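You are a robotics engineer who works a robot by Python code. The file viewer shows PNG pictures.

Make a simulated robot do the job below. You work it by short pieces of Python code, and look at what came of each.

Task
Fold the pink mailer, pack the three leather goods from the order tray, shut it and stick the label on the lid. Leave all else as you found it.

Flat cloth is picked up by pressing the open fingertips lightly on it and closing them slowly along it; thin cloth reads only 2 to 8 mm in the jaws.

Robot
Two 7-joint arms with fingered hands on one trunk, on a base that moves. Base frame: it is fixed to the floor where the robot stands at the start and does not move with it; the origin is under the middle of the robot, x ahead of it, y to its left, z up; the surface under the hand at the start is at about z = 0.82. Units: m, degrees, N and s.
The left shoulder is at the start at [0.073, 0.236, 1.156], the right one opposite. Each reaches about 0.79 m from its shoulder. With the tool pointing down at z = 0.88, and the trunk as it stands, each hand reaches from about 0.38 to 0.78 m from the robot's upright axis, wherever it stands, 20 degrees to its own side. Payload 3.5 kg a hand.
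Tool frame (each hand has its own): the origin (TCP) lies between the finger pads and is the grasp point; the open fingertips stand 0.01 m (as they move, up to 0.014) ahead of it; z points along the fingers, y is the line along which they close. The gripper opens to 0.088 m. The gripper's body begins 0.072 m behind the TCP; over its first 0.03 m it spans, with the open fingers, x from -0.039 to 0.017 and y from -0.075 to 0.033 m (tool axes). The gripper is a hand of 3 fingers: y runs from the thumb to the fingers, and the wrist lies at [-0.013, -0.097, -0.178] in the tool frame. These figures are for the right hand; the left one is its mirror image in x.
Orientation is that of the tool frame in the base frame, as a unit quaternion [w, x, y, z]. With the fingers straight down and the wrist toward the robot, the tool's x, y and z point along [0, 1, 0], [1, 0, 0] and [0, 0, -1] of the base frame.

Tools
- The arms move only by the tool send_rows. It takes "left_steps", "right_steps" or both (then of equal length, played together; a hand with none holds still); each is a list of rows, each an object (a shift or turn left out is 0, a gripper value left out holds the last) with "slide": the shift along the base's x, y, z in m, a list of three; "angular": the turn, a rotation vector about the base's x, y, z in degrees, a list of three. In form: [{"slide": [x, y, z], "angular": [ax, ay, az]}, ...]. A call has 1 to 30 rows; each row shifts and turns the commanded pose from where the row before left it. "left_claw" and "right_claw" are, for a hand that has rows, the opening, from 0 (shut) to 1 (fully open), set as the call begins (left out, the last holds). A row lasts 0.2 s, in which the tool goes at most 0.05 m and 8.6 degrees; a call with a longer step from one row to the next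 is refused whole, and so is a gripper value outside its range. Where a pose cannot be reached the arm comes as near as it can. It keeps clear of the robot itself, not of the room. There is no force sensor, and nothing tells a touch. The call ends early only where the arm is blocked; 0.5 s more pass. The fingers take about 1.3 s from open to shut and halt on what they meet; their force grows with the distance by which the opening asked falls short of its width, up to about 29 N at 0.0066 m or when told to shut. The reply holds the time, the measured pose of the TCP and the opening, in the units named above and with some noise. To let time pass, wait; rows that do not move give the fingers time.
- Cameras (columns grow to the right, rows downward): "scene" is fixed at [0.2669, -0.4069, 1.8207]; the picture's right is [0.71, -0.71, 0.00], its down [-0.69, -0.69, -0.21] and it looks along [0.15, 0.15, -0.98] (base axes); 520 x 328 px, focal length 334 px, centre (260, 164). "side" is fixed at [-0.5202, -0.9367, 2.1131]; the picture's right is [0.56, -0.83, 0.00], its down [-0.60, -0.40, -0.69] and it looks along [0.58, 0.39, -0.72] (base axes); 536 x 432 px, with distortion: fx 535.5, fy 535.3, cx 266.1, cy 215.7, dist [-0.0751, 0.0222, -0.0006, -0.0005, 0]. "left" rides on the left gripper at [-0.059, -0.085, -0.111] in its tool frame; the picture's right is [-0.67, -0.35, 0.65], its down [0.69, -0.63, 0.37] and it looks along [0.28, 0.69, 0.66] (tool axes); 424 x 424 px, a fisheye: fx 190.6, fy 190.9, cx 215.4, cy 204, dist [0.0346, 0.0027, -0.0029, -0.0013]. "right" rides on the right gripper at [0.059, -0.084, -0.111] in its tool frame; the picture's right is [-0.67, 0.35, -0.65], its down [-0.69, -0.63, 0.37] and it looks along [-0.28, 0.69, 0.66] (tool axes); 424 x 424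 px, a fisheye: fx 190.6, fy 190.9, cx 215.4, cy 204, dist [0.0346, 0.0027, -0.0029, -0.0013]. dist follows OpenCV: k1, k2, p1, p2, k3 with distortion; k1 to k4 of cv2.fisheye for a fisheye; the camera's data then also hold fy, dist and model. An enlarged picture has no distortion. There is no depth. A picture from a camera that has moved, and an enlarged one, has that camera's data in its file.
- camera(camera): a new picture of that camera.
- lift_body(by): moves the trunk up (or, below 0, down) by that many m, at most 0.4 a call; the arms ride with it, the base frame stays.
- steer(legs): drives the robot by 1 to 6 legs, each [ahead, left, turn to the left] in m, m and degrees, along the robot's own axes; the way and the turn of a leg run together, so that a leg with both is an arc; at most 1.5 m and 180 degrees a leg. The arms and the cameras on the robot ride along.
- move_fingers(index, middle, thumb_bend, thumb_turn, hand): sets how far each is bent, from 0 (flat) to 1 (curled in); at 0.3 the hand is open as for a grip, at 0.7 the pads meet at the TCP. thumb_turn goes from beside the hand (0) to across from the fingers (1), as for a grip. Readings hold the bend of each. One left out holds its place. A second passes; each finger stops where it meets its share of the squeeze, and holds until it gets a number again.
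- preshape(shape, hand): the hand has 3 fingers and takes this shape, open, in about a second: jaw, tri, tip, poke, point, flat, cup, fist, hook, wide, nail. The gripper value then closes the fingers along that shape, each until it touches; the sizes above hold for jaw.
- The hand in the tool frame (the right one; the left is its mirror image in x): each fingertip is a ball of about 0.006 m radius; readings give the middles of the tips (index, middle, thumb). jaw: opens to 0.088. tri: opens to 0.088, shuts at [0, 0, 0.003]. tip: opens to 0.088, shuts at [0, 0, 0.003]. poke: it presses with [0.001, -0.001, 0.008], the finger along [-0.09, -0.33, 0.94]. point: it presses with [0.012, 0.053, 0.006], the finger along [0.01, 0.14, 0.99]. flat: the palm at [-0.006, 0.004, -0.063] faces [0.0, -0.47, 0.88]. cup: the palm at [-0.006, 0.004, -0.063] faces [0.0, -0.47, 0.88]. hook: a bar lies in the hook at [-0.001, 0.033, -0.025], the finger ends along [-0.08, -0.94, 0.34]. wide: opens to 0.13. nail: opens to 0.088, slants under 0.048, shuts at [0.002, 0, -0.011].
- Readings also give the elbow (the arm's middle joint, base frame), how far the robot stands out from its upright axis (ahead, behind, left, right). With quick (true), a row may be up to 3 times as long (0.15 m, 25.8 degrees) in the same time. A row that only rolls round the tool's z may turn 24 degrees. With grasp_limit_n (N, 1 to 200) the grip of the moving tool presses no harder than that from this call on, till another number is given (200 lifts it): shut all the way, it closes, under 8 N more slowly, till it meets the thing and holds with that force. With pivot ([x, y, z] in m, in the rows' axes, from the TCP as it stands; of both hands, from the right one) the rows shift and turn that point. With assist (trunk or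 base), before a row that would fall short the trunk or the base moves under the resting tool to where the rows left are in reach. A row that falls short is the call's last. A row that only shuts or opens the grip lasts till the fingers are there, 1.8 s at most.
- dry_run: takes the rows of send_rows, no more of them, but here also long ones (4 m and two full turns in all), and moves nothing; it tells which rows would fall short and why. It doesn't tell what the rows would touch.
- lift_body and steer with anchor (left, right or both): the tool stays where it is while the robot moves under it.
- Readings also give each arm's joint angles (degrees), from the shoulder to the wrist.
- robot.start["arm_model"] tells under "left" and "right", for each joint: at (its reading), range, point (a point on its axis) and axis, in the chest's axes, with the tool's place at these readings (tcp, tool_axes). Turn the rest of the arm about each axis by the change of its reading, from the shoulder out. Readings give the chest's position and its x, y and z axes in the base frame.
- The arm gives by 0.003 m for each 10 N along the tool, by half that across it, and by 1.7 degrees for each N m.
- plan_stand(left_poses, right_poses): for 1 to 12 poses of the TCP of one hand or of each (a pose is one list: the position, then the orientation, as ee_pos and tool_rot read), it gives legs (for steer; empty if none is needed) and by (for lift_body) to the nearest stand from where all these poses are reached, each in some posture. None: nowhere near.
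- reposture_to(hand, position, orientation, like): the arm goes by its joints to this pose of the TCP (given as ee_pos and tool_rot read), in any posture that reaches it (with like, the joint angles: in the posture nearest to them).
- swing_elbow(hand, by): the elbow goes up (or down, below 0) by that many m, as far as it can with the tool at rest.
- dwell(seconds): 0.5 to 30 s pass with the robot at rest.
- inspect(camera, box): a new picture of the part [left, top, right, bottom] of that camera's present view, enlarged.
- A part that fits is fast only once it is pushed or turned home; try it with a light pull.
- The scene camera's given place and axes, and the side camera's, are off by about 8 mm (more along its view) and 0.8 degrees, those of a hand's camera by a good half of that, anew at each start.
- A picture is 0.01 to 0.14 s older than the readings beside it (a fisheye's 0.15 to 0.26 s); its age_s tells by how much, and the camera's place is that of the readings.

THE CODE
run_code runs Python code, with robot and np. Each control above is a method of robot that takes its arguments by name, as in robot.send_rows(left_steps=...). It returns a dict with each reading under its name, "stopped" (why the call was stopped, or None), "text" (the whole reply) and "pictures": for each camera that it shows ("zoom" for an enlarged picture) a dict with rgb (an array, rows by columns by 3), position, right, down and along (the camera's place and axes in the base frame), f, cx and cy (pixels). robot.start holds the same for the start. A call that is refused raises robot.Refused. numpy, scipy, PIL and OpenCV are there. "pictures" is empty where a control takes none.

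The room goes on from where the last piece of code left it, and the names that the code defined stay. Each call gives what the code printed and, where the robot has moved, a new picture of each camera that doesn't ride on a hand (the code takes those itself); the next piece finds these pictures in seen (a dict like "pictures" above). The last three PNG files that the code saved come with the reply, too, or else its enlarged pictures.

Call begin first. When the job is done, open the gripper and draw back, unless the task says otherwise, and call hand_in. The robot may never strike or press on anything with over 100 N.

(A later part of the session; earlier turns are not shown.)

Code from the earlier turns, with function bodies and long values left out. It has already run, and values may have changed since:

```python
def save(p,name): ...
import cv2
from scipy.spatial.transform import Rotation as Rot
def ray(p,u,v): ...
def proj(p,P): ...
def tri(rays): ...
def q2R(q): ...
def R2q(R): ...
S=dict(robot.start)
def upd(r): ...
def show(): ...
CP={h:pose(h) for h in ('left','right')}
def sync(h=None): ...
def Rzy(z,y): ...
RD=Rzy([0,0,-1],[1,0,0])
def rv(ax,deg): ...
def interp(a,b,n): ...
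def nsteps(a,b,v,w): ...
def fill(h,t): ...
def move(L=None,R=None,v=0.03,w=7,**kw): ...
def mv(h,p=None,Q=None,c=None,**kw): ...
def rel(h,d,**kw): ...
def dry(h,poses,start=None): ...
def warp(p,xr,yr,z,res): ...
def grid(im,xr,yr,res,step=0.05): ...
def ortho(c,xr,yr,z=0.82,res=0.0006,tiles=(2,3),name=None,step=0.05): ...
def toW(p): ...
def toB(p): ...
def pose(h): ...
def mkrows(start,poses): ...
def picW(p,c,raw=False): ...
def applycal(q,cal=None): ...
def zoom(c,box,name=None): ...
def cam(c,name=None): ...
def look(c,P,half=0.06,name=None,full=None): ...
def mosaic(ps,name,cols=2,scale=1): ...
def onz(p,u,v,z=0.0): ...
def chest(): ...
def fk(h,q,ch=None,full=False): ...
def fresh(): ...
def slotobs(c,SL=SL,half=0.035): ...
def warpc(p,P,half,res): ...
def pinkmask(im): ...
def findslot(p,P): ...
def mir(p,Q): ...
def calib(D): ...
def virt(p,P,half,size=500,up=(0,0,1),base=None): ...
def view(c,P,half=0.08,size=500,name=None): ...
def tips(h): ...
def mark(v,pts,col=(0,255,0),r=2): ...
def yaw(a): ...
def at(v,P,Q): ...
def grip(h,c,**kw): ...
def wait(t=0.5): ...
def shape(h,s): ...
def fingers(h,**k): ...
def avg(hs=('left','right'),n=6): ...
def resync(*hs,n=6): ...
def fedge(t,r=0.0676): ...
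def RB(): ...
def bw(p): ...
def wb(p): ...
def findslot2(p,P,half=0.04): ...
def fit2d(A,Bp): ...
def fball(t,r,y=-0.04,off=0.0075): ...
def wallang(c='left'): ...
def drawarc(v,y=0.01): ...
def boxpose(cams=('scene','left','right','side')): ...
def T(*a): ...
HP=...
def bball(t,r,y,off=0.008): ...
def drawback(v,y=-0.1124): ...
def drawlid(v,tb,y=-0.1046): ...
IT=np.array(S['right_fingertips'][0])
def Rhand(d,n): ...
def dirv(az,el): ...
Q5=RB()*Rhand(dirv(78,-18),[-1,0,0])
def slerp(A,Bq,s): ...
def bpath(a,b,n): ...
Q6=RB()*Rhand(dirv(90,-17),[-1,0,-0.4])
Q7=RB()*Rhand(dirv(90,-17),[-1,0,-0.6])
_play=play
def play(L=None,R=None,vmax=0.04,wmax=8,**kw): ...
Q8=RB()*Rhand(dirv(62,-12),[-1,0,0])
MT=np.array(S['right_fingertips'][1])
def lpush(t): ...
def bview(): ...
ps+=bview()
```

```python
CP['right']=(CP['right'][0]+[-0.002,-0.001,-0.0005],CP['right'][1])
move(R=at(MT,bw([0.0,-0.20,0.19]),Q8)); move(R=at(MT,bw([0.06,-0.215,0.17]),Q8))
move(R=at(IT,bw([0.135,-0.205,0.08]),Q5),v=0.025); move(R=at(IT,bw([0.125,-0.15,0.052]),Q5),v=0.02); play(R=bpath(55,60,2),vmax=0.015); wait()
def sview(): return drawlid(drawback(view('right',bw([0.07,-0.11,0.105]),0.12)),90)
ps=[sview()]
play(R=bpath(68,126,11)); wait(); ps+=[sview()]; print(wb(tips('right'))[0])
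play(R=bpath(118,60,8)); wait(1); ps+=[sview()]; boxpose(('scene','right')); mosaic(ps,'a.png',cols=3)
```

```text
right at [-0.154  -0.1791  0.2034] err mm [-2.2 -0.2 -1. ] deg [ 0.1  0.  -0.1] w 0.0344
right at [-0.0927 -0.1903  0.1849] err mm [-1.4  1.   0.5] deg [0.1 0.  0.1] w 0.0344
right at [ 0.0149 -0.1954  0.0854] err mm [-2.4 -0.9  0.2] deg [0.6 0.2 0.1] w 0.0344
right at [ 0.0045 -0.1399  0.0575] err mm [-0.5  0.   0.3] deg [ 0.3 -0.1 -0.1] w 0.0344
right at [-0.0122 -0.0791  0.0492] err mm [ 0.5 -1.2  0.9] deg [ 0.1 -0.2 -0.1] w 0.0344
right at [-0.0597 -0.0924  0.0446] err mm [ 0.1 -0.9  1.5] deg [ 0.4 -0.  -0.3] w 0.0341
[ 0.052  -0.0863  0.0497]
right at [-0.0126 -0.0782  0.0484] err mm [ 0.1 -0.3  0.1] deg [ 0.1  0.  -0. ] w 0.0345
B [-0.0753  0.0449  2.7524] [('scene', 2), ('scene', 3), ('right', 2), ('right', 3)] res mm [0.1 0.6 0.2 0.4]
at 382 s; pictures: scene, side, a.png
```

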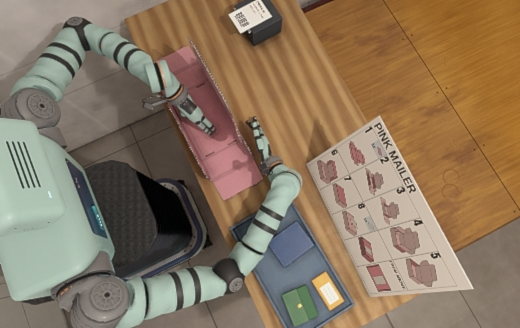

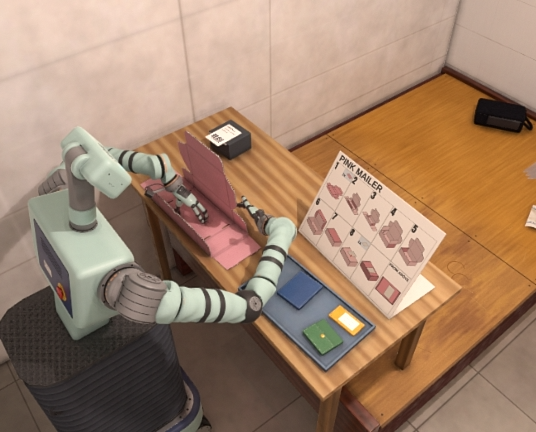

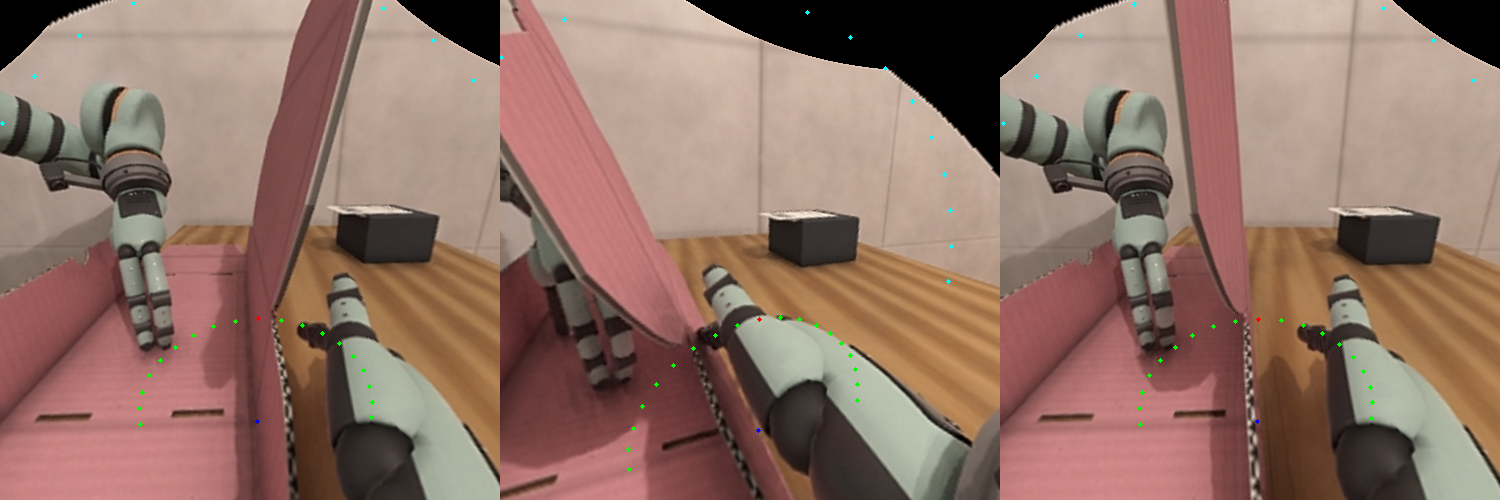

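```python
move(R=at(MT,bw([0.12,-0.21,0.08]),Q5),v=0.025,quiet=True)
move(R=at(MT,bw([0.06,-0.21,0.185]),Q8),v=0.025,quiet=True)
move(R=at(MT,bw([0.01,-0.19,0.19]),Q8),v=0.025,quiet=True)
move(R=at(MT,bw([0.03,-0.08,0.19]),Q8),v=0.02,quiet=True)
play(R=[lpush(t) for t in np.linspace(98,77,9)]); wait()
play(R=[lpush(t) for t in np.linspace(80,104,6)])
move(R=at(MT,bw([0.01,-0.20,0.19]),Q8),quiet=True); move(R=at(MT,bw([0.06,-0.215,0.17]),Q8),quiet=True)
move(R=at(IT,bw([0.125,-0.205,0.06]),Q5),v=0.025); wait()
mosaic([sview(),drawback(view('right',bw([0.07,-0.11,0.04]),0.05))],'a.png'); boxpose(('scene','right'))
```

```text
right at [-0.0469 -0.0547  0.2046] err mm [ 0.7 -0.2  1.8] deg [-0.1 -0.  -0. ] w 0.0345
right at [-0.1371 -0.0592  0.199 ] err mm [-0.9 -0.4  0.7] deg [-0.1 -0.  -0.2] w 0.0345
right at [ 0.0091 -0.195   0.0658] err mm [0.5 0.1 0.6] deg [ 0.1 -0.1 -0. ] w 0.0345
B [-0.0761  0.0449  2.6554] [('scene', 2), ('scene', 3), ('right', 0), ('right', 2), ('right', 3)] res mm [0.4 0.5 0.4 0.4 0.5]
at 402 s; pictures: scene, side, a.png
```

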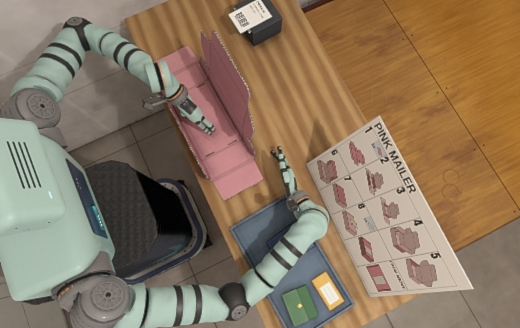

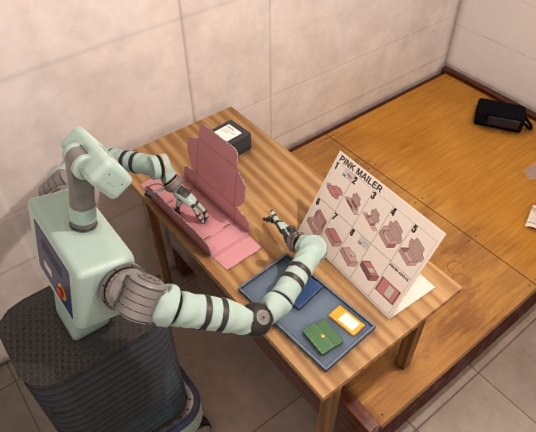

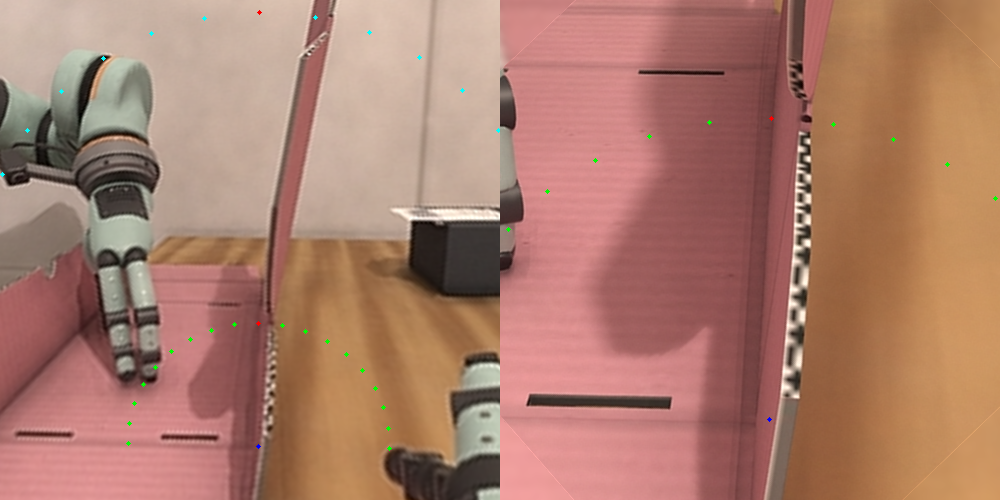

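```python
fingers('right',index=0.05,middle=0.07)
r=upd(robot.swing_elbow(hand='right',by=0.06)); wait(); print(toW(S['right_elbow']))
MT=np.array(S['right_fingertips'][1])
def earpt(sx,sy,phi,r,z,off=0.0085):
    f=np.radians(phi); d=np.array([-sx*np.sin(f),sy*np.cos(f),0]); n=np.array([sx*np.cos(f),sy*np.sin(f),0])
    return bw(np.array([sx*0.0755,sy*0.1124,z])+r*d+off*n)
Qe0=RB()*Rhand(dirv(85,-18),[-1,0,0]); Qe1=RB()*Rhand(dirv(75,-18),[-1,0,0])
path=[at(MT,earpt(1,-1,f,0.048,0.03),slerp(Qe0,Qe1,f/90)) for f in np.linspace(-15,112,17)]
print(dry('right',path))
play(R=path[:1],vmax=0.015); play(R=path[1:]); wait()
ps=[view('scene',bw([0.02,-0.12,0.04]),0.1),view('right',bw([0.03,-0.11,0.04]),0.07)]
play(R=[at(MT,earpt(1,-1,f,0.048,0.03),Qe1) for f in np.linspace(104,50,7)]); wait(1)
ps+=[view('scene',bw([0.02,-0.12,0.04]),0.1),view('right',bw([0.03,-0.11,0.04]),0.07)]
mosaic(ps,'a.png'); print(toW(S['right_elbow']))
```

```text
right bend [0.05, 0.07, 0.32, 0.0] tips [[0.0095, 0.0769, -0.016], [-0.0098, 0.0811, -0.009], [0.0351, 0.0482, -0.0404]]
[-0.206  -0.4899  0.1465]
every row is in reach
right fingertips at the last pose, as now bent (base frame): [[0.39, -0.138, 0.871], [0.39, -0.136, 0.851], [0.374, -0.162, 0.907]]
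right at [-0.0335 -0.1595  0.0572] err mm [-1.5 -1.7  1.2] deg [ 0.3 -0.3 -0.1] w 0.0311
right at [-0.112  -0.0973  0.0528] err mm [-0.7 -0.8 -0.1] deg [ 0.2 -0.2 -0. ] w 0.0309
right at [-0.0924 -0.1443  0.0517] err mm [ 0.3 -1.1 -1.2] deg [ 0.1 -0.2  0.1] w 0.0314
[-0.2768 -0.5105  0.07  ]
at 418 s; pictures: scene, side, a.png
```

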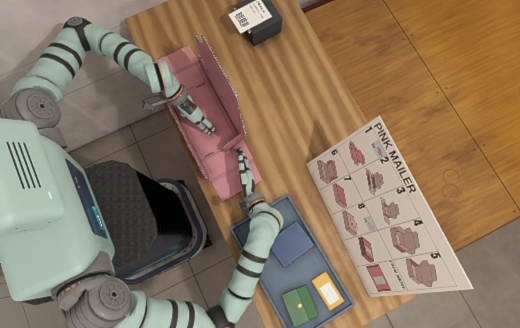

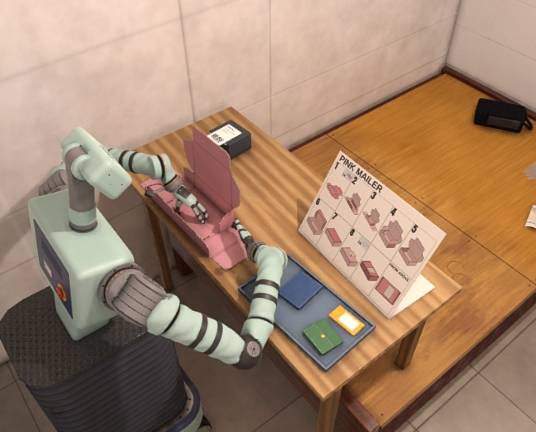

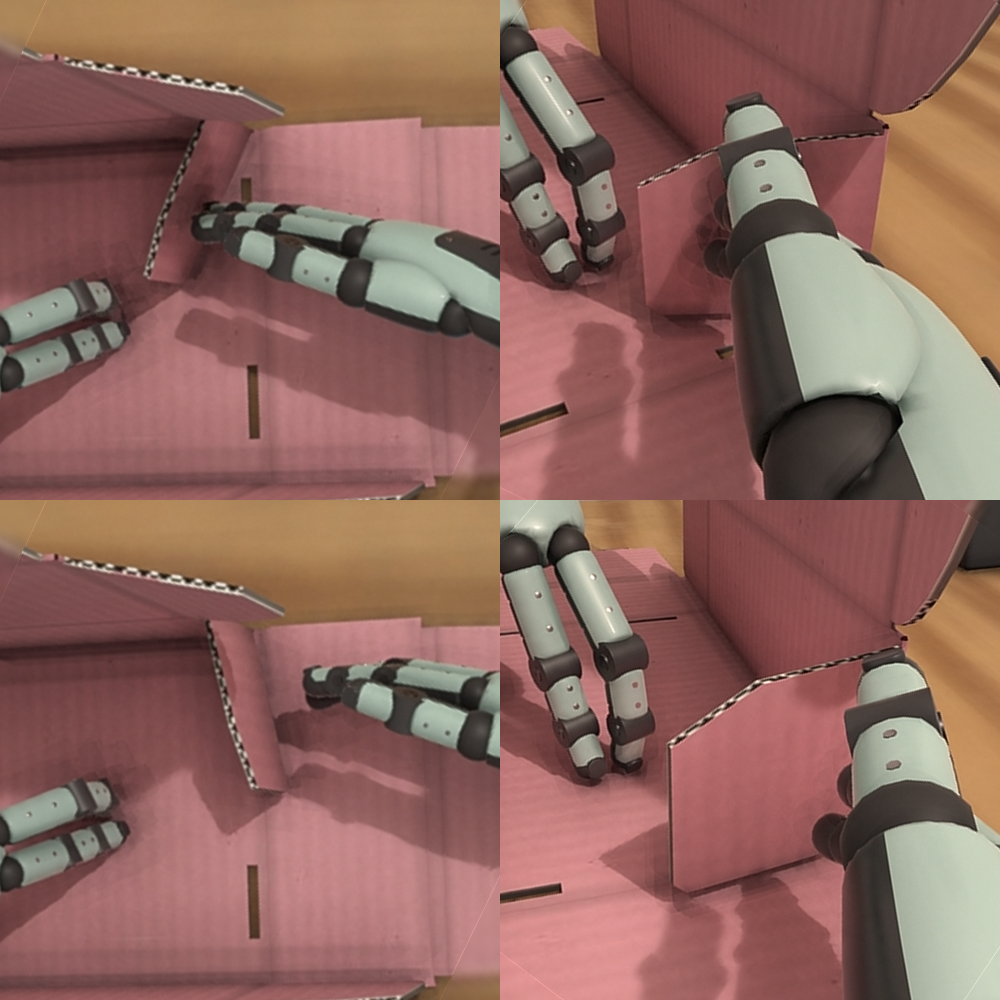

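```python
play(R=[at(MT,earpt(1,-1,f,0.048,0.03),Qe1) for f in list(np.linspace(60,118,8))+list(np.linspace(108,60,6))])
Qf0=RB()*Rhand(dirv(68,-20),[-1,0,0]); Qf1=RB()*Rhand(dirv(82,-18),[-1,0,0])
pre=[at(MT,bw([0.0,-0.205,0.045]),Qe1),at(MT,bw([-0.10,-0.205,0.045]),Qf0)]
path=[at(MT,earpt(-1,-1,f,0.05,0.03),slerp(Qf0,Qf1,f/90)) for f in np.linspace(-15,118,18)]
print(dry('right',pre+path))
```

```text
right at [-0.1011 -0.1395  0.0534] err mm [-2.1 -2.   0.5] deg [ 0.1 -0.2  0.1] w 0.0314
every row is in reach
right fingertips at the last pose, as now bent (base frame): [[0.34, -0.118, 0.87], [0.335, -0.114, 0.854], [0.328, -0.143, 0.907]]
at 423 s; pictures: scene, side
```

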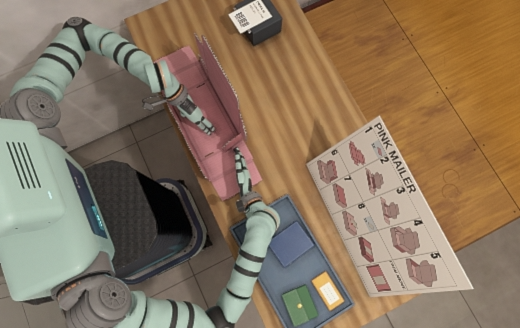

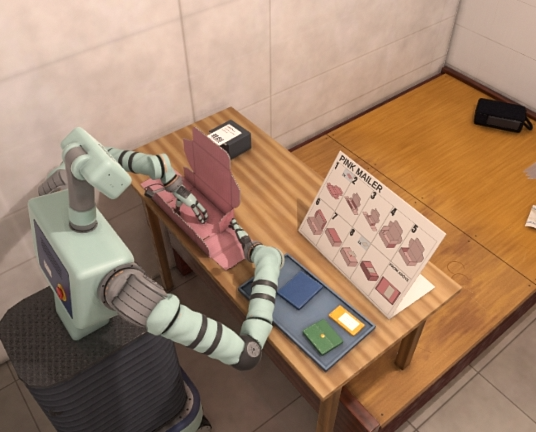

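```python
play(R=pre,vmax=0.025); play(R=path[:1],vmax=0.015); play(R=path[1:]); wait()
ps=[view('scene',bw([0.0,-0.12,0.04]),0.1)]
play(R=[at(MT,earpt(-1,-1,f,0.05,0.03),Qf1) for f in np.linspace(108,60,6)]); move(R=at(MT,bw([-0.01,-0.19,0.07]),Qf1)); wait(1); boxpose(('scene','right'))
ps+=[view('scene',bw([0.0,-0.12,0.04]),0.1),drawarc(drawback(view('right',bw([0.0,-0.11,0.04]),0.1)),-0.1124)]
mosaic(ps,'a.png',cols=3); print(toW(S['right_elbow']))
```

```text
right at [-0.2409 -0.1982  0.066 ] err mm [-2.  -1.5 -0.8] deg [ 0.  -0.2  0.1] w 0.0314
right at [-0.2385 -0.1505  0.052 ] err mm [-0.8 -0.4  0.2] deg [ 0.1 -0.2  0.2] w 0.0314
right at [-0.1606 -0.102   0.0548] err mm [ 0.3 -1.4 -0.3] deg [-0.1 -0.3 -0.3] w 0.0311
right at [-0.1673 -0.1509  0.0542] err mm [ 0.4 -1.7 -0.9] deg [-0.1 -0.3 -0.3] w 0.0311
right at [-0.142  -0.195   0.0976] err mm [-2.7 -1.8  2.5] deg [-0.1 -0.2 -0.1] w 0.0311
too few [] []
[-0.305  -0.5533  0.1051]
at 440 s; pictures: scene, side, a.png
```

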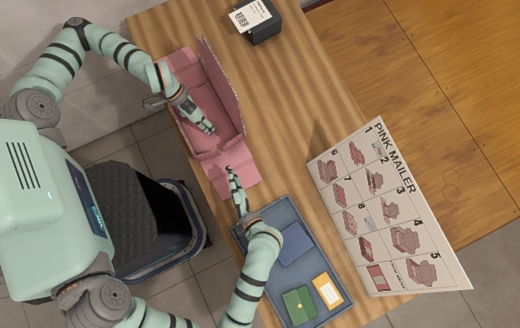

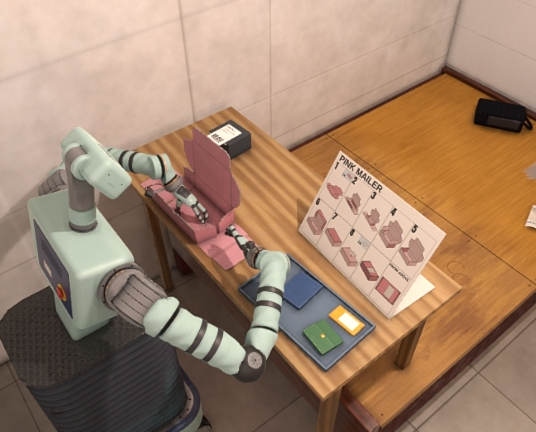

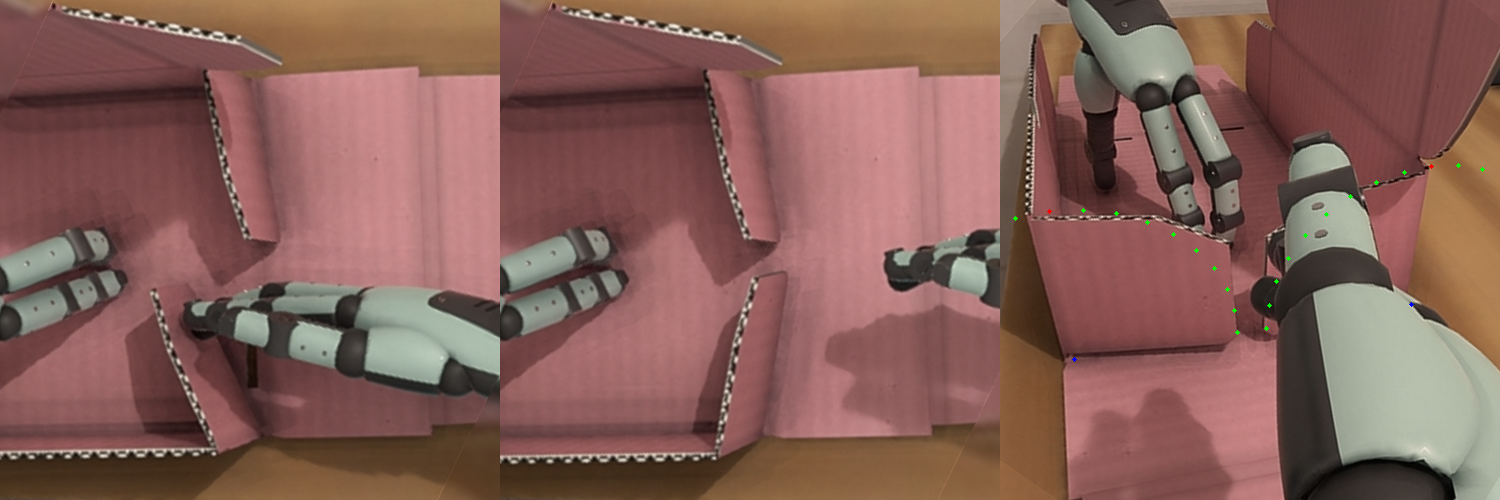

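```python
rel('left',[0,0,0.025],v=0.008); rel('left',[0,0,0.085]); mv('left',bw([-0.04,0.20,0.13]),RB()*yaw(-65)*RD)
Qr=RB()*yaw(65)*rv([0,1,0],-1.5)*RD
mv('right',bw([-0.04,-0.20,0.14]),Qr,w=7); shape('right','jaw'); grip('right',1.0)
mv('right',bw([-0.02,0.0,0.115])); resync('right',n=1)
mv('right',bw([-0.02,0.0,0.025])); mv('right',bw([-0.02,0.0,0.005]),v=0.005); wait(); print(wb(tips('right')))
shape('left','flat'); fingers('left',index=0.05,middle=0.07)
ML=np.array(S['left_fingertips'][1])
def mirQ(Q):
    M=np.diag([1,-1,1]); q=RB().inv()*Q
    return RB()*Rot.from_matrix(M@q.as_matrix()@np.diag([-1,1,1]))
boxpose(('scene','right','left'))
pre=[at(ML,bw([-0.0,0.22,0.11]),mirQ(Qe1)),at(ML,bw([0.10,0.21,0.06]),mirQ(Qe1))]
path=[at(ML,earpt(1,1,f,0.048,0.03),mirQ(slerp(Qe0,Qe1,f/90))) for f in np.linspace(-15,118,17)]
print(dry('left',pre+path))
for t in pre+path[:1]: print({k:(t[0]+t[1].apply(np.array(v)*[-1,1,1])).round(3) for k,v in HP.items()})
```

```text
left at [-0.1031  0.0389  0.0292] err mm [-0.9 -0.5  0.2] deg [ 0.3 -0.   0. ] w 0.0821
left at [-0.1052  0.0395  0.1156] err mm [-3.   0.   1.6] deg [ 0.3 -0.1  0.1] w 0.0821
left at [-0.1263  0.2429  0.1293] err mm [-0.9  0.1 -0.7] deg [-0.  -0.3  0.1] w 0.0821
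right at [-0.1095 -0.1574  0.1392] err mm [-2.7 -0.7 -0.8] deg [-0.3  0.2  0.2] w 0.0311
right at [-0.0972  0.0418  0.1141] err mm [-1.2 -2.2 -0.9] deg [-0.3  0.2  0.2] w 0.0822
right resync mm [ 0.2 -1.1 -2.6] sd [0. 0. 0.]
right at [-0.0971  0.044   0.0268] err mm [-1.  -0.   1.8] deg [ 0. -0.  0.] w 0.0822
right at [-0.099   0.044   0.0107] err mm [-2.9 -0.   5.7] deg [ 0.3 -0.2 -0.1] w 0.0821
[[-0.0055  0.0479  0.0102]
 [ 0.006   0.0417  0.0096]
 [-0.0435 -0.0451  0.0088]]
left bend [0.04, 0.07, 0.33, 0.05] tips [[-0.0087, 0.0763, -0.0153], [0.0085, 0.0825, -0.0093], [-0.0344, 0.0469, -0.0392]]
B [-0.0788  0.0448  1.9671] [('scene', 1), ('left', 0), ('left', 1)] res mm [1.3 0.4 0.9]
left hand would fall short: row 1, 2, 3, 4, 5, 6, 7, 8, 9, 10, 11, 12 (row 1: joint 5 at its end (1 is at the shoulder); short by 0.031 m and 38.0 degrees; another posture of the arm reaches the last pose; with assist the robot looks for a place from which the rows are in reach)
left fingertips at the last pose, as now bent (base frame): [[0.444, 0.058, 0.87], [0.444, 0.056, 0.85], [0.444, 0.086, 0.906]]
{'cam': array([-0.159,  0.415,  0.232]), 'flange': array([-0.13 ,  0.428,  0.161]), 'wrist': array([-0.129,  0.496,  0.183]), 'idx': array([-0.08 ,  0.268,  0.129]), 'th': array([-0.096,  0.294,  0.164])}
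{'cam': array([-0.058,  0.408,  0.182]), 'flange': array([-0.03 ,  0.421,  0.111]), 'wrist': array([-0.029,  0.489,  0.133]), 'idx': array([0.02 , 0.261, 0.079]), 'th': array([0.004, 0.287, 0.114])}
{'cam': array([-0.029,  0.365,  0.154]), 'flange': array([-0.003,  0.373,  0.08 ]), 'wrist': array([0.009, 0.44 , 0.102]), 'idx': array([0.019, 0.207, 0.049]), 'th': array([0.01 , 0.235, 0.084])}
at 464 s; pictures: scene, side, 1130_zoom.png, 1131_zoom.png, 1132_zoom.png
```

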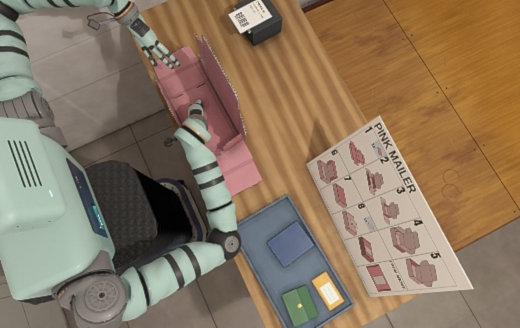

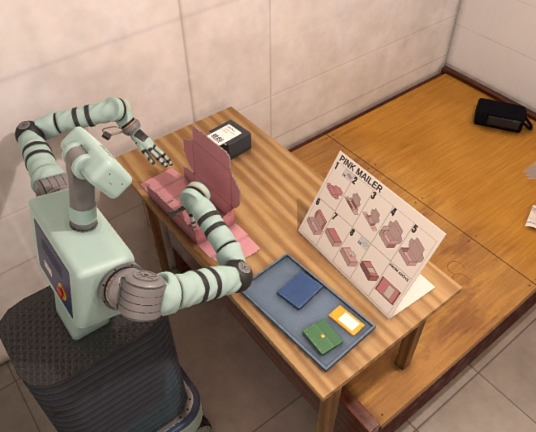

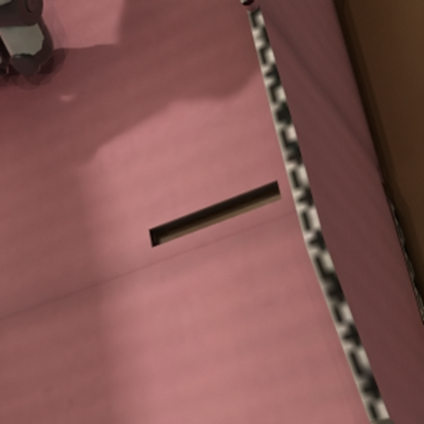

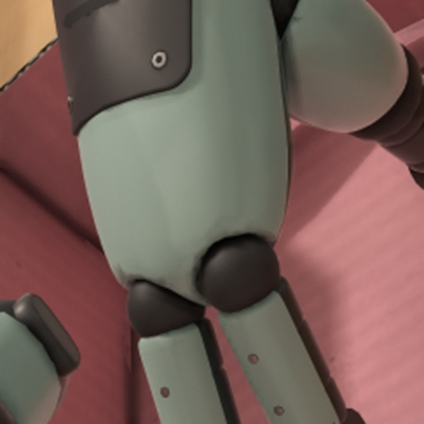

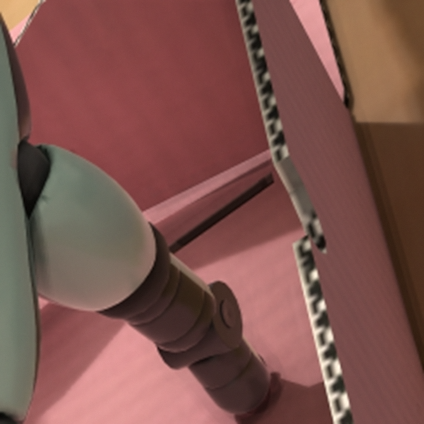

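```python
shape('left','jaw'); grip('left',1.0); wait()
FL=np.array(S['left_fingertips'][:2])
def earpose(sx,sy,phi,Q,FL,r=0.048,z=0.035,off=0.0095):
    f=np.radians(phi); n=RB().apply([sx*np.cos(f),sy*np.sin(f),0]); c=FL.mean(0)
    extra=-min(Q.apply(FL-c)@n)
    return at(c,earpt(sx,sy,phi,r,z,off+extra),Q)
Qa=RB()*yaw(-72)*RD
pre=[at(FL.mean(0),bw([0.02,0.22,0.11]),Qa),at(FL.mean(0),bw([0.11,0.20,0.09]),Qa)]
path=[earpose(1,1,f,Qa,FL,r=0.052) for f in np.linspace(-15,118,17)]
print(dry('left',pre+path))
pre2=[at(FL.mean(0),bw([0.0,0.205,0.04]),Qa),at(FL.mean(0),bw([-0.11,0.205,0.04]),Qa)]
path2=[earpose(-1,1,f,Qa,FL,r=0.05) for f in np.linspace(-15,118,17)]
print(dry('left',pre2+path2))
```

```text
every row is in reach
left fingertips at the last pose, as now bent (base frame): [[0.433, 0.057, 0.857], [0.447, 0.058, 0.856], [0.436, 0.157, 0.858]]
every row is in reach
left fingertips at the last pose, as now bent (base frame): [[0.388, 0.075, 0.857], [0.402, 0.076, 0.856], [0.391, 0.176, 0.858]]
at 468 s; pictures: scene, side
```

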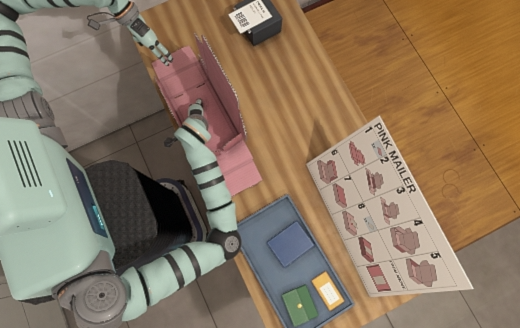

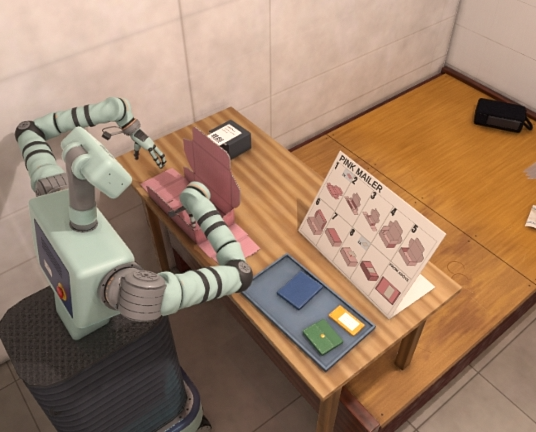

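```python
play(L=pre,vmax=0.025); resync('left',n=1); play(L=path[:1],vmax=0.015); play(L=path[1:]); wait()
ps=[view('left',bw([0.02,0.11,0.04]),0.08)]
play(L=[earpose(1,1,f,Qa,FL,r=0.052) for f in np.linspace(108,60,6)]); wait()
ps+=[view('left',bw([0.02,0.11,0.04]),0.08)]
play(L=pre2,vmax=0.025); play(L=path2[:1],vmax=0.015); play(L=path2[1:]); wait()
play(L=[earpose(-1,1,f,Qa,FL,r=0.05) for f in np.linspace(108,60,6)]); move(L=at(FL.mean(0),bw([0.03,0.21,0.08]),Qa)); wait(1)
ps+=[view('left',bw([0.0,0.11,0.04]),0.1),view('scene',bw([0.0,0.11,0.04]),0.12)]
mosaic(ps,'a.png'); print(toW(S['left_elbow']))
```

```text
left at [0.0054 0.2936 0.0909] err mm [ 0.2 -1.  -2. ] deg [0.  0.  0.1] w 0.0817
left resync mm [ 0.2 -1.1 -2. ] sd [0. 0. 0.]
left at [-0.0009  0.2534  0.0419] err mm [-1.6  0.3  4. ] deg [0.  0.  0.1] w 0.0817
left at [-0.0761  0.1905  0.0417] err mm [0.7 1.1 3.8] deg [0.1 0.  0.2] w 0.0817
left at [-0.0662  0.2454  0.0403] err mm [-1.   1.9  2.3] deg [0.  0.  0.1] w 0.0817
left at [-0.2155  0.2933  0.0481] err mm [-0.7  1.1  5.2] deg [ 0.1 -0.3  0.1] w 0.0817
left at [-0.2095  0.2447  0.0406] err mm [-1.7  1.   2.7] deg [0.2 0.1 0.1] w 0.0817
left at [-0.1264  0.1929  0.0421] err mm [-0.6  0.8  4.2] deg [0.1 0.  0.1] w 0.0802
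left at [-0.1411  0.2388  0.0418] err mm [-0.5  2.1  3.9] deg [ 0.1 -0.1  0.1] w 0.0788
left at [-0.0746  0.3035  0.0867] err mm [0.5 1.5 3.8] deg [0.1 0.  0.1] w 0.0788
[-0.3866  0.4325  0.249 ]
at 495 s; pictures: scene, side, a.png
```

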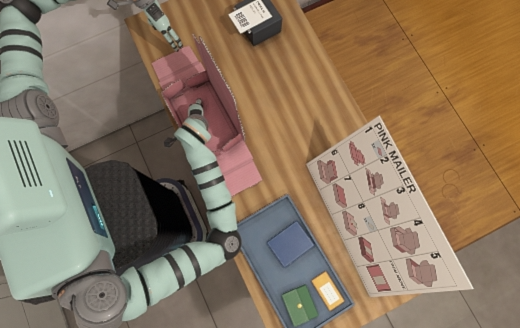

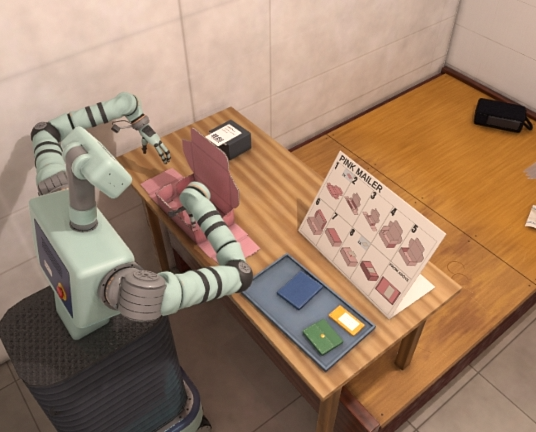

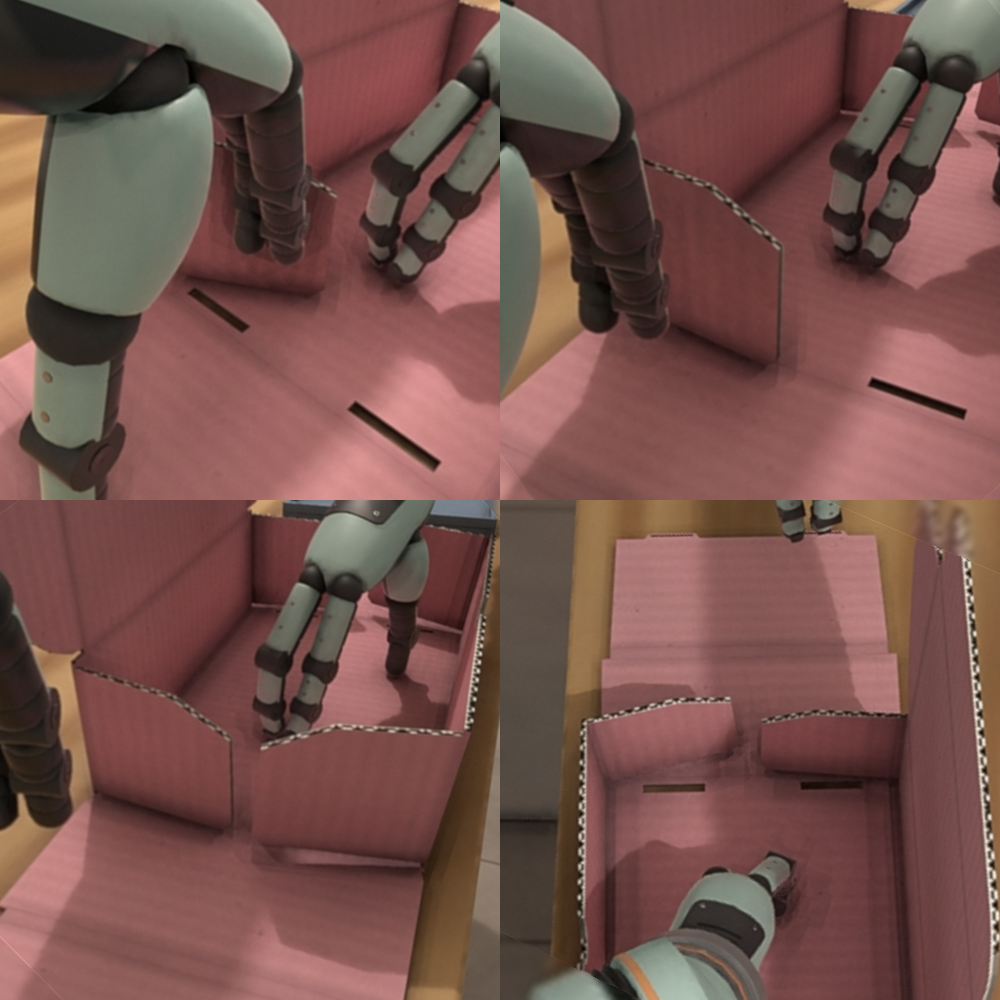

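```python
A=dict(front=86,back=90,lid=0,tuck=0,dR=0,dL=0,eRB=84,eRF=84,eLB=88,eLF=76,oR=0,sR=0,iR=0,oL=0,sL=0,iL=0)
def model(A):
    P={}
    def rot(ax,a): return rv(ax,a)
    def poly(o,R,pts): return [o+R.apply([p[0],p[1],0]) for p in pts]
    z=0.0015
    P['base']=[np.array([x,y,z]) for x,y in [(-.074,-.115),(.074,-.115),(.074,.115),(-.074,.115)]]
    for nm,sx in (('front',-1),('back',1)):
        o=np.array([sx*.074,0,z]);R=rot([0,1,0],-sx*A[nm])
        P[nm]=poly(o,R,[(0,-.1124),(sx*.0676,-.1124),(sx*.0676,.1124),(0,.1124)])
        for sd,sy in (('R',-1),('L',1)):
            k='e'+sd+nm[0].upper(); oe=o+R.apply([0,sy*.1124,0]);Re=R*rot([1,0,0],sy*A[k])
            P[k]=poly(oe,Re,[(sx*.0025,0),(sx*.0025,sy*.0688),(sx*.0495,sy*.0688),(sx*.0625,sy*.0445),(sx*.0655,0)])
        if sx==1:
            ol=o+R.apply([.0676,0,0]);Rl=R*rot([0,1,0],-A['lid'])
            P['lid']=poly(ol,Rl,[(0,-.1046),(.1432,-.1046),(.1432,.1046),(0,.1046)])
            ot=ol+Rl.apply([.1432,0,0]);Rt=Rl*rot([0,1,0],-A['tuck'])
            P['tuck']=poly(ot,Rt,[(0,-.0994),(.042,-.0994),(.056,-.0935),(.0616,-.08),(.0616,.08),(.056,.0935),(.042,.0994),(0,.0994)])
            for sd,sy in (('R',-1),('L',1)):
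                od=ol+Rl.apply([0,sy*.1046,0]);Rd=Rl*rot([1,0,0],sy*A['d'+sd])
                P['d'+sd]=poly(od,Rd,[(.002,0),(.004,sy*.011),(.009,sy*.02),(.018,sy*.03),(.035,sy*.043),(.063,sy*.0584),(.116,sy*.0584),(.1365,0)])
    for sd,sy in (('R',-1),('L',1)):
        o=np.array([0,sy*.115,z]);R=rot([1,0,0],sy*A['o'+sd])
        P['o'+sd]=poly(o,R,[(-.075,0),(-.075,sy*.0684),(.075,sy*.0684),(.075,0)])
        o=o+R.apply([0,sy*.0684,0]);R=R*rot([1,0,0],sy*A['s'+sd]); o=o+R.apply([0,sy*.0068,0]);R=R*rot([1,0,0],sy*A['i'+sd])
        P['i'+sd]=poly(o,R,[(-.071,0),(-.068,sy*.0652),(.068,sy*.0652),(.071,0)])
    return P
def overlay(v,keys=None,A_=None,col=(0,255,0)):
    v=dict(v); im=np.ascontiguousarray(v['rgb'].copy())
    for k,p in model(A_ or A).items():
        if keys and k not in keys: continue
        Pw=bw(np.array(p))
        if ((Pw-v['position'])@v['along']).min()<0.01: continue
        cv2.polylines(im,[np.round(proj(v,Pw)*8).astype(np.int32)],True,col,1,cv2.LINE_AA,3)
    v['rgb']=im; return v
def ony(v,u,w,y):
    o,d=ray(v,u,w); o=wb(o); d=RB().inv().apply(d); return o+d*(y-o[1])/d[1]
boxpose(('scene','left'))
va=view('side',bw([0.03,0,0.12]),0.22,size=700); vb=view('left',bw([0.02,0.1,0.10]),0.13,size=700)
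mosaic([overlay(va),overlay(vb)],'a.png')
```

```text
too few [('scene', 1)] [array([-0.0377,  0.109 ,  0.0027])]
at 499 s; pictures: a.png
```

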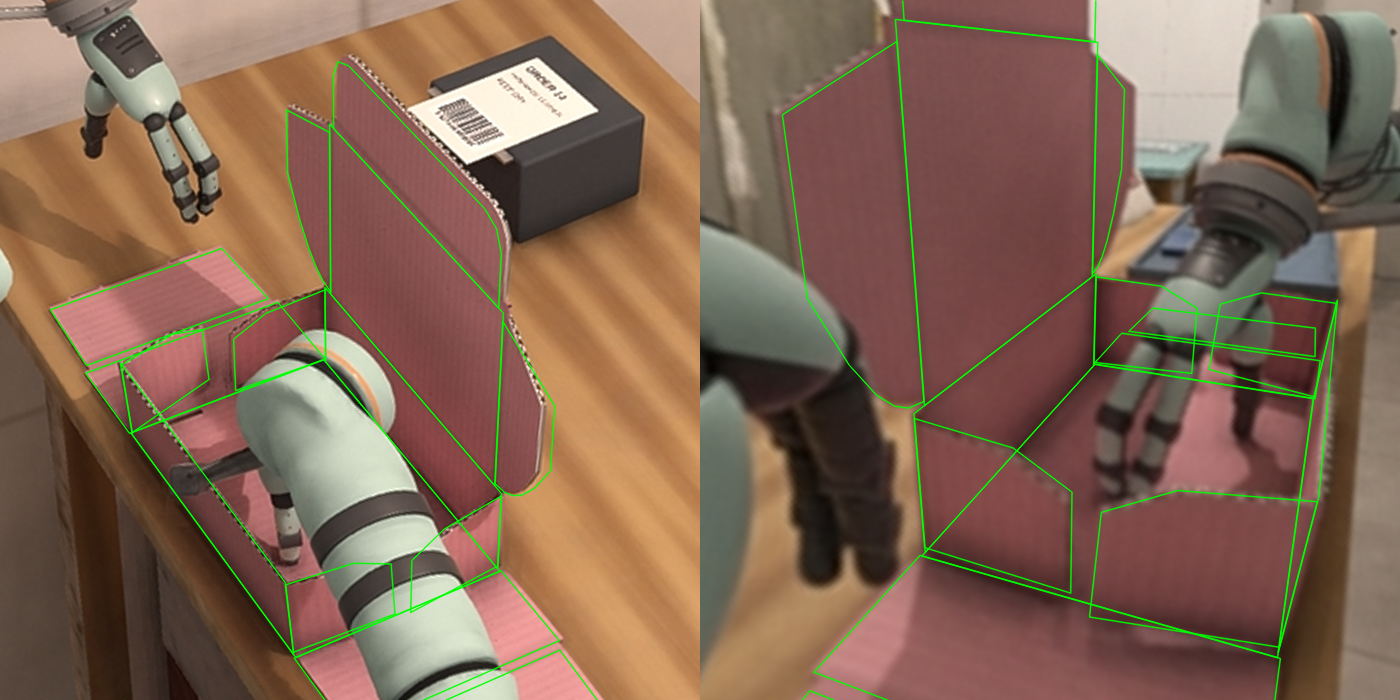

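```python
CP['left']=(CP['left'][0]+[0,0.001,0.0035],CP['left'][1])
A.update(lid=-2,dR=12)
rel('right',[0,0,0.025],v=0.008); rel('right',[0,0,0.095]); mv('right',bw([-0.04,-0.19,0.17]),RB()*yaw(30)*RD)
Ql=RB()*yaw(-68)*rv([0,1,0],-1.5)*RD
mv('left',bw([-0.015,0.20,0.125]),Ql); mv('left',bw([-0.015,0.04,0.115]),Ql); wait(); boxpose()
mv('left',bw([-0.015,0.04,0.025])); mv('left',bw([-0.015,0.04,0.005]),v=0.005); wait(); print(wb(tips('left')))
grip('right',0.5)
mv('right',bw([0.0,-0.16,0.24]),RB()*yaw(-10)*RD); mv('right',bw([0.069,-0.143,0.235])); wait()
mosaic([overlay(view('right',bw([0.07,-0.13,0.17]),0.08),['lid','dR','tuck']),overlay(view('side',bw([0.07,-0.13,0.17]),0.1),['lid','dR','tuck']),overlay(view('scene',bw([0.07,-0.13,0.17]),0.1),['lid','dR','tuck'])],'a.png',cols=3)
```

```text
right at [-0.0984  0.0437  0.0325] err mm [-2.3 -0.3  2.5] deg [ 0.1 -0.   0. ] w 0.083
right at [-0.0993  0.0447  0.127 ] err mm [-3.2  0.7  2. ] deg [ 0.1 -0.   0. ] w 0.083
right at [-0.1151 -0.1473  0.1714] err mm [-2.8 -0.8  1.4] deg [-0.2 -0.3 -0. ] w 0.083
left at [-0.1014  0.2449  0.1236] err mm [-0.7  0.8 -1.4] deg [ 0.3 -0.1 -0.2] w 0.0788
left at [-0.0971  0.0856  0.1144] err mm [-1.9  1.3 -0.6] deg [ 0.3 -0.1 -0.3] w 0.0788
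too few [] []
left at [-0.0938  0.0849  0.0258] err mm [1.4 0.7 0.8] deg [ 0.3 -0.1 -0.3] w 0.0788
left at [-0.0955  0.0855  0.0113] err mm [-0.3  1.2  6.3] deg [-0.1 -0.6 -0.1] w 0.0788
[[-0.0009 -0.0081  0.0109]
 [ 0.0114 -0.0027  0.0089]
 [-0.0344  0.0867  0.0093]]
right at [-0.0758 -0.1145  0.2428] err mm [-2.4  0.6  2.8] deg [-0.  -0.4 -0.2] w 0.0435
right at [-0.0054 -0.0948  0.2374] err mm [-0.4  0.9  2.4] deg [-0.2 -0.3 -0.1] w 0.0435
at 523 s; pictures: scene, side, a.png
```

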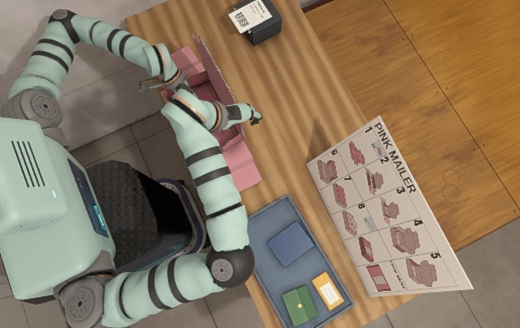

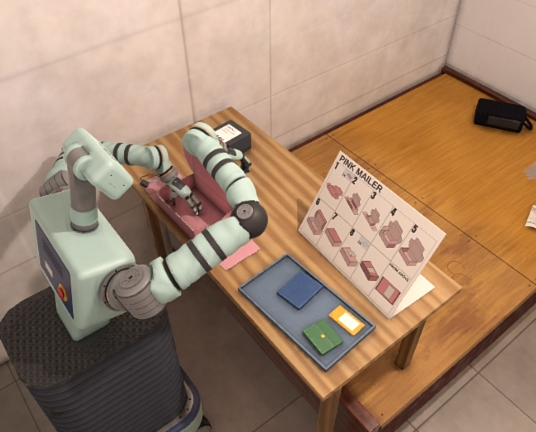

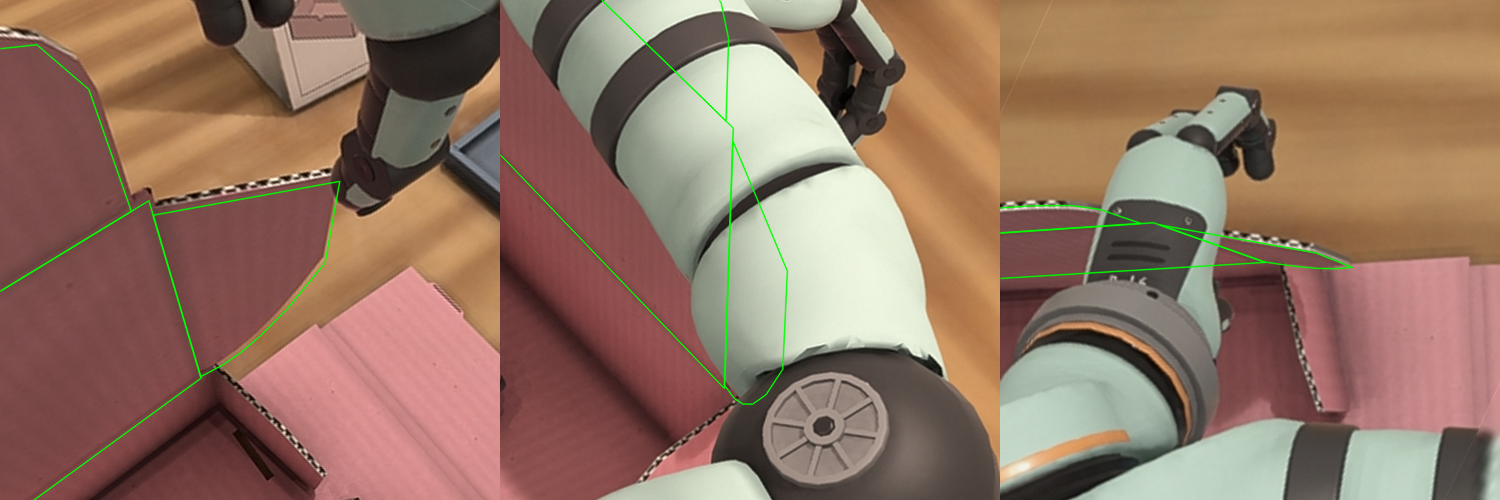

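```python
CP['right']=(CP['right'][0]+[-0.001,0,0.002],CP['right'][1])
mv('right',bw([0.071,-0.144,0.168]),v=0.015); grip('right',0.0,grasp_limit_n=25); wait()
def about(c,ax,deg,ps):
    R=rv(ax,deg); return (np.array(c)+R.apply(ps[0]-np.array(c)),R*ps[1])
p0=CP['right']; H=bw([0.079,-0.1046,0.168])
play(R=[about(H,[0,0,1],a,p0) for a in np.linspace(4,34,9)]); wait()
ps=[overlay(view('right',bw([0.07,-0.13,0.15]),0.08),['lid','dR','tuck'])]
play(R=[about(H,[0,0,1],a,p0) for a in np.linspace(30,16,4)]); grip('right',0.5,grasp_limit_n=200); rel('right',[0,-0.005,0.065],v=0.02); wait()
A['dR']=0
ps+=[overlay(view('right',bw([0.07,-0.13,0.15]),0.08),['lid','dR','tuck']),overlay(view('left',bw([0.07,-0.11,0.1]),0.1),['lid','dR','tuck','eRB'])]
mosaic(ps,'a.png',cols=3)
```

```text
right at [-0.0022 -0.0945  0.1692] err mm [0.7 2.2 1.2] deg [-0.1 -0.3 -0.1] w 0.0435
right at [ 0.0209 -0.0938  0.1683] err mm [ 0.5 -0.2  0.3] deg [-0.2 -0.5  0.1] w 0.0
right at [ 0.0076 -0.0963  0.1687] err mm [-0.7  0.7  0.7] deg [-0.2 -0.5 -0.1] w 0.0
right at [ 0.0079 -0.1033  0.2326] err mm [-0.3 -1.3 -0.4] deg [-0.2 -0.5  0. ] w 0.0427
at 539 s; pictures: scene, side, a.png
```

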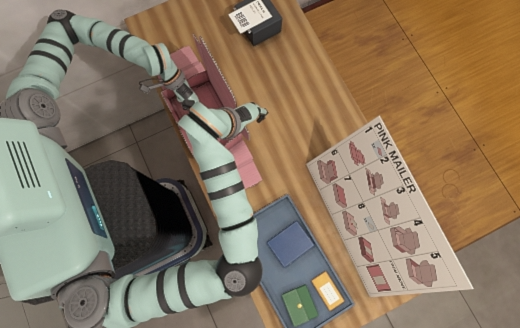

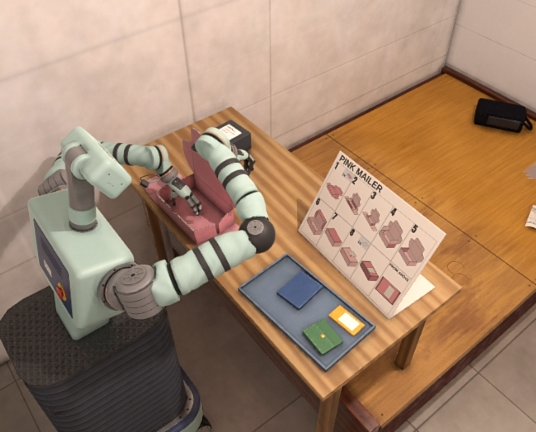

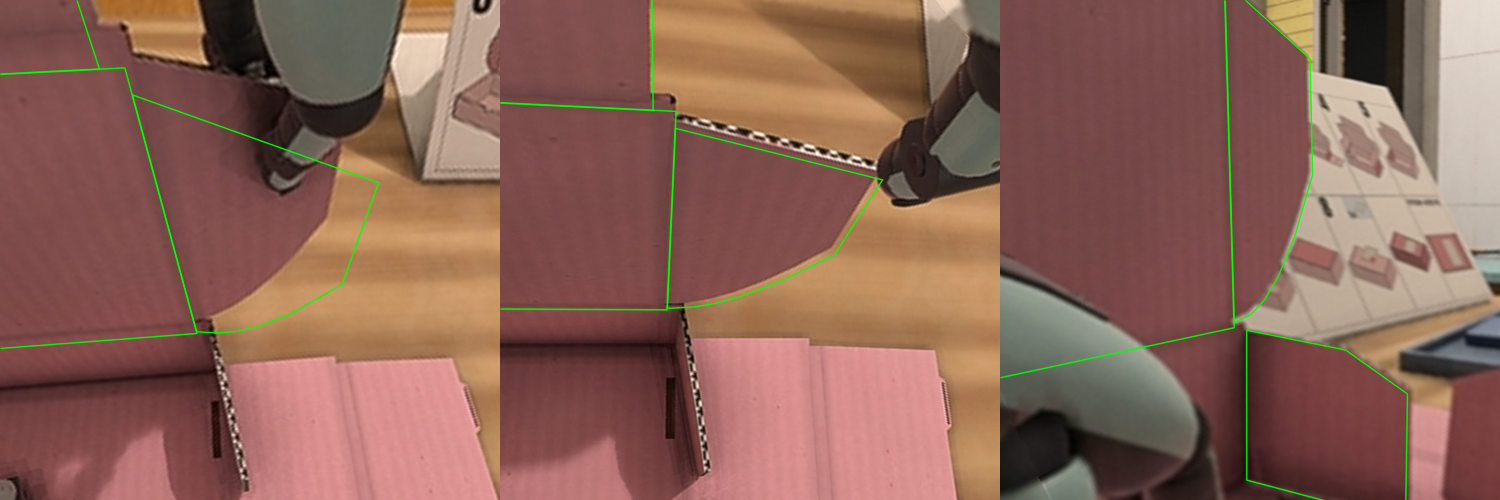

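```python
mv('right',bw([0.02,-0.22,0.22]),RB()*yaw(30)*RD)
Qn=RB()*yaw(90)*rv([0,1,0],-5)*RD
mv('right',bw([0.0,-0.25,0.10]),Qn)
shape('right','nail'); grip('right',0.3); fingers('right',index=0.9)
TH=np.array(S['right_fingertips'][2])
move(R=at(TH,bw([0,-0.272,0.04]),Qn)); resync('right',n=1)
va=view('right',bw([0.0,-0.21,0.0]),0.095,size=700); vb=view('scene',bw([0.0,-0.17,0.0]),0.12,size=700)
mosaic([overlay(va,['oR','iR','eRB','eRF']),overlay(vb,['oR','iR','eRB','eRF'])],'a.png'); show()
```

```text
right at [-0.0551 -0.1744  0.2208] err mm [-3.8  0.   0.8] deg [-0.2 -0.4  0.1] w 0.0427
right at [-0.0719 -0.2065  0.1004] err mm [-1.6 -1.4  0.4] deg [0.6 0.  0. ] w 0.0427
right bend [0.9, 0.93, 0.5, 1.0] tips [[0.0042, -0.0134, -0.032], [-0.0061, -0.0031, -0.0409], [0.0011, -0.0212, -0.0108]]
right at [-0.0715 -0.2055  0.0318] err mm [-2.3 -0.5  0.7] deg [ 0.4 -0.   0.1] w 0.0068
right resync mm [-1.9 -0.7  0.2] sd [0. 0. 0.]
left [-0.096   0.0846  0.0115] x [0.92 0.4  0.01] y [ 0.4  -0.91  0.03] z [ 0.02 -0.02 -1.  ] w 0.0754 jaw 
   j [40.9, 70.0, -32.4, 122.9, 100.7, -67.1, 3.5] elb [0.2755, 0.3786, 0.9902]
right [-0.071  -0.2056  0.0313] x [-1.   -0.04 -0.  ] y [-0.04  0.99  0.09] z [-0.    0.09 -1.  ] w 0.0068 fingers 
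   j [50.7, 45.4, -27.6, 107.0, 117.5, -95.0, -10.8] elb [0.0496, -0.5024, 0.9261]
t 551.2 stopped None base [-0.0892, -0.0204, -18.8] chest [-0.0562, -0.0316, 1.0837]
at 552 s; pictures: scene, side, a.png
```

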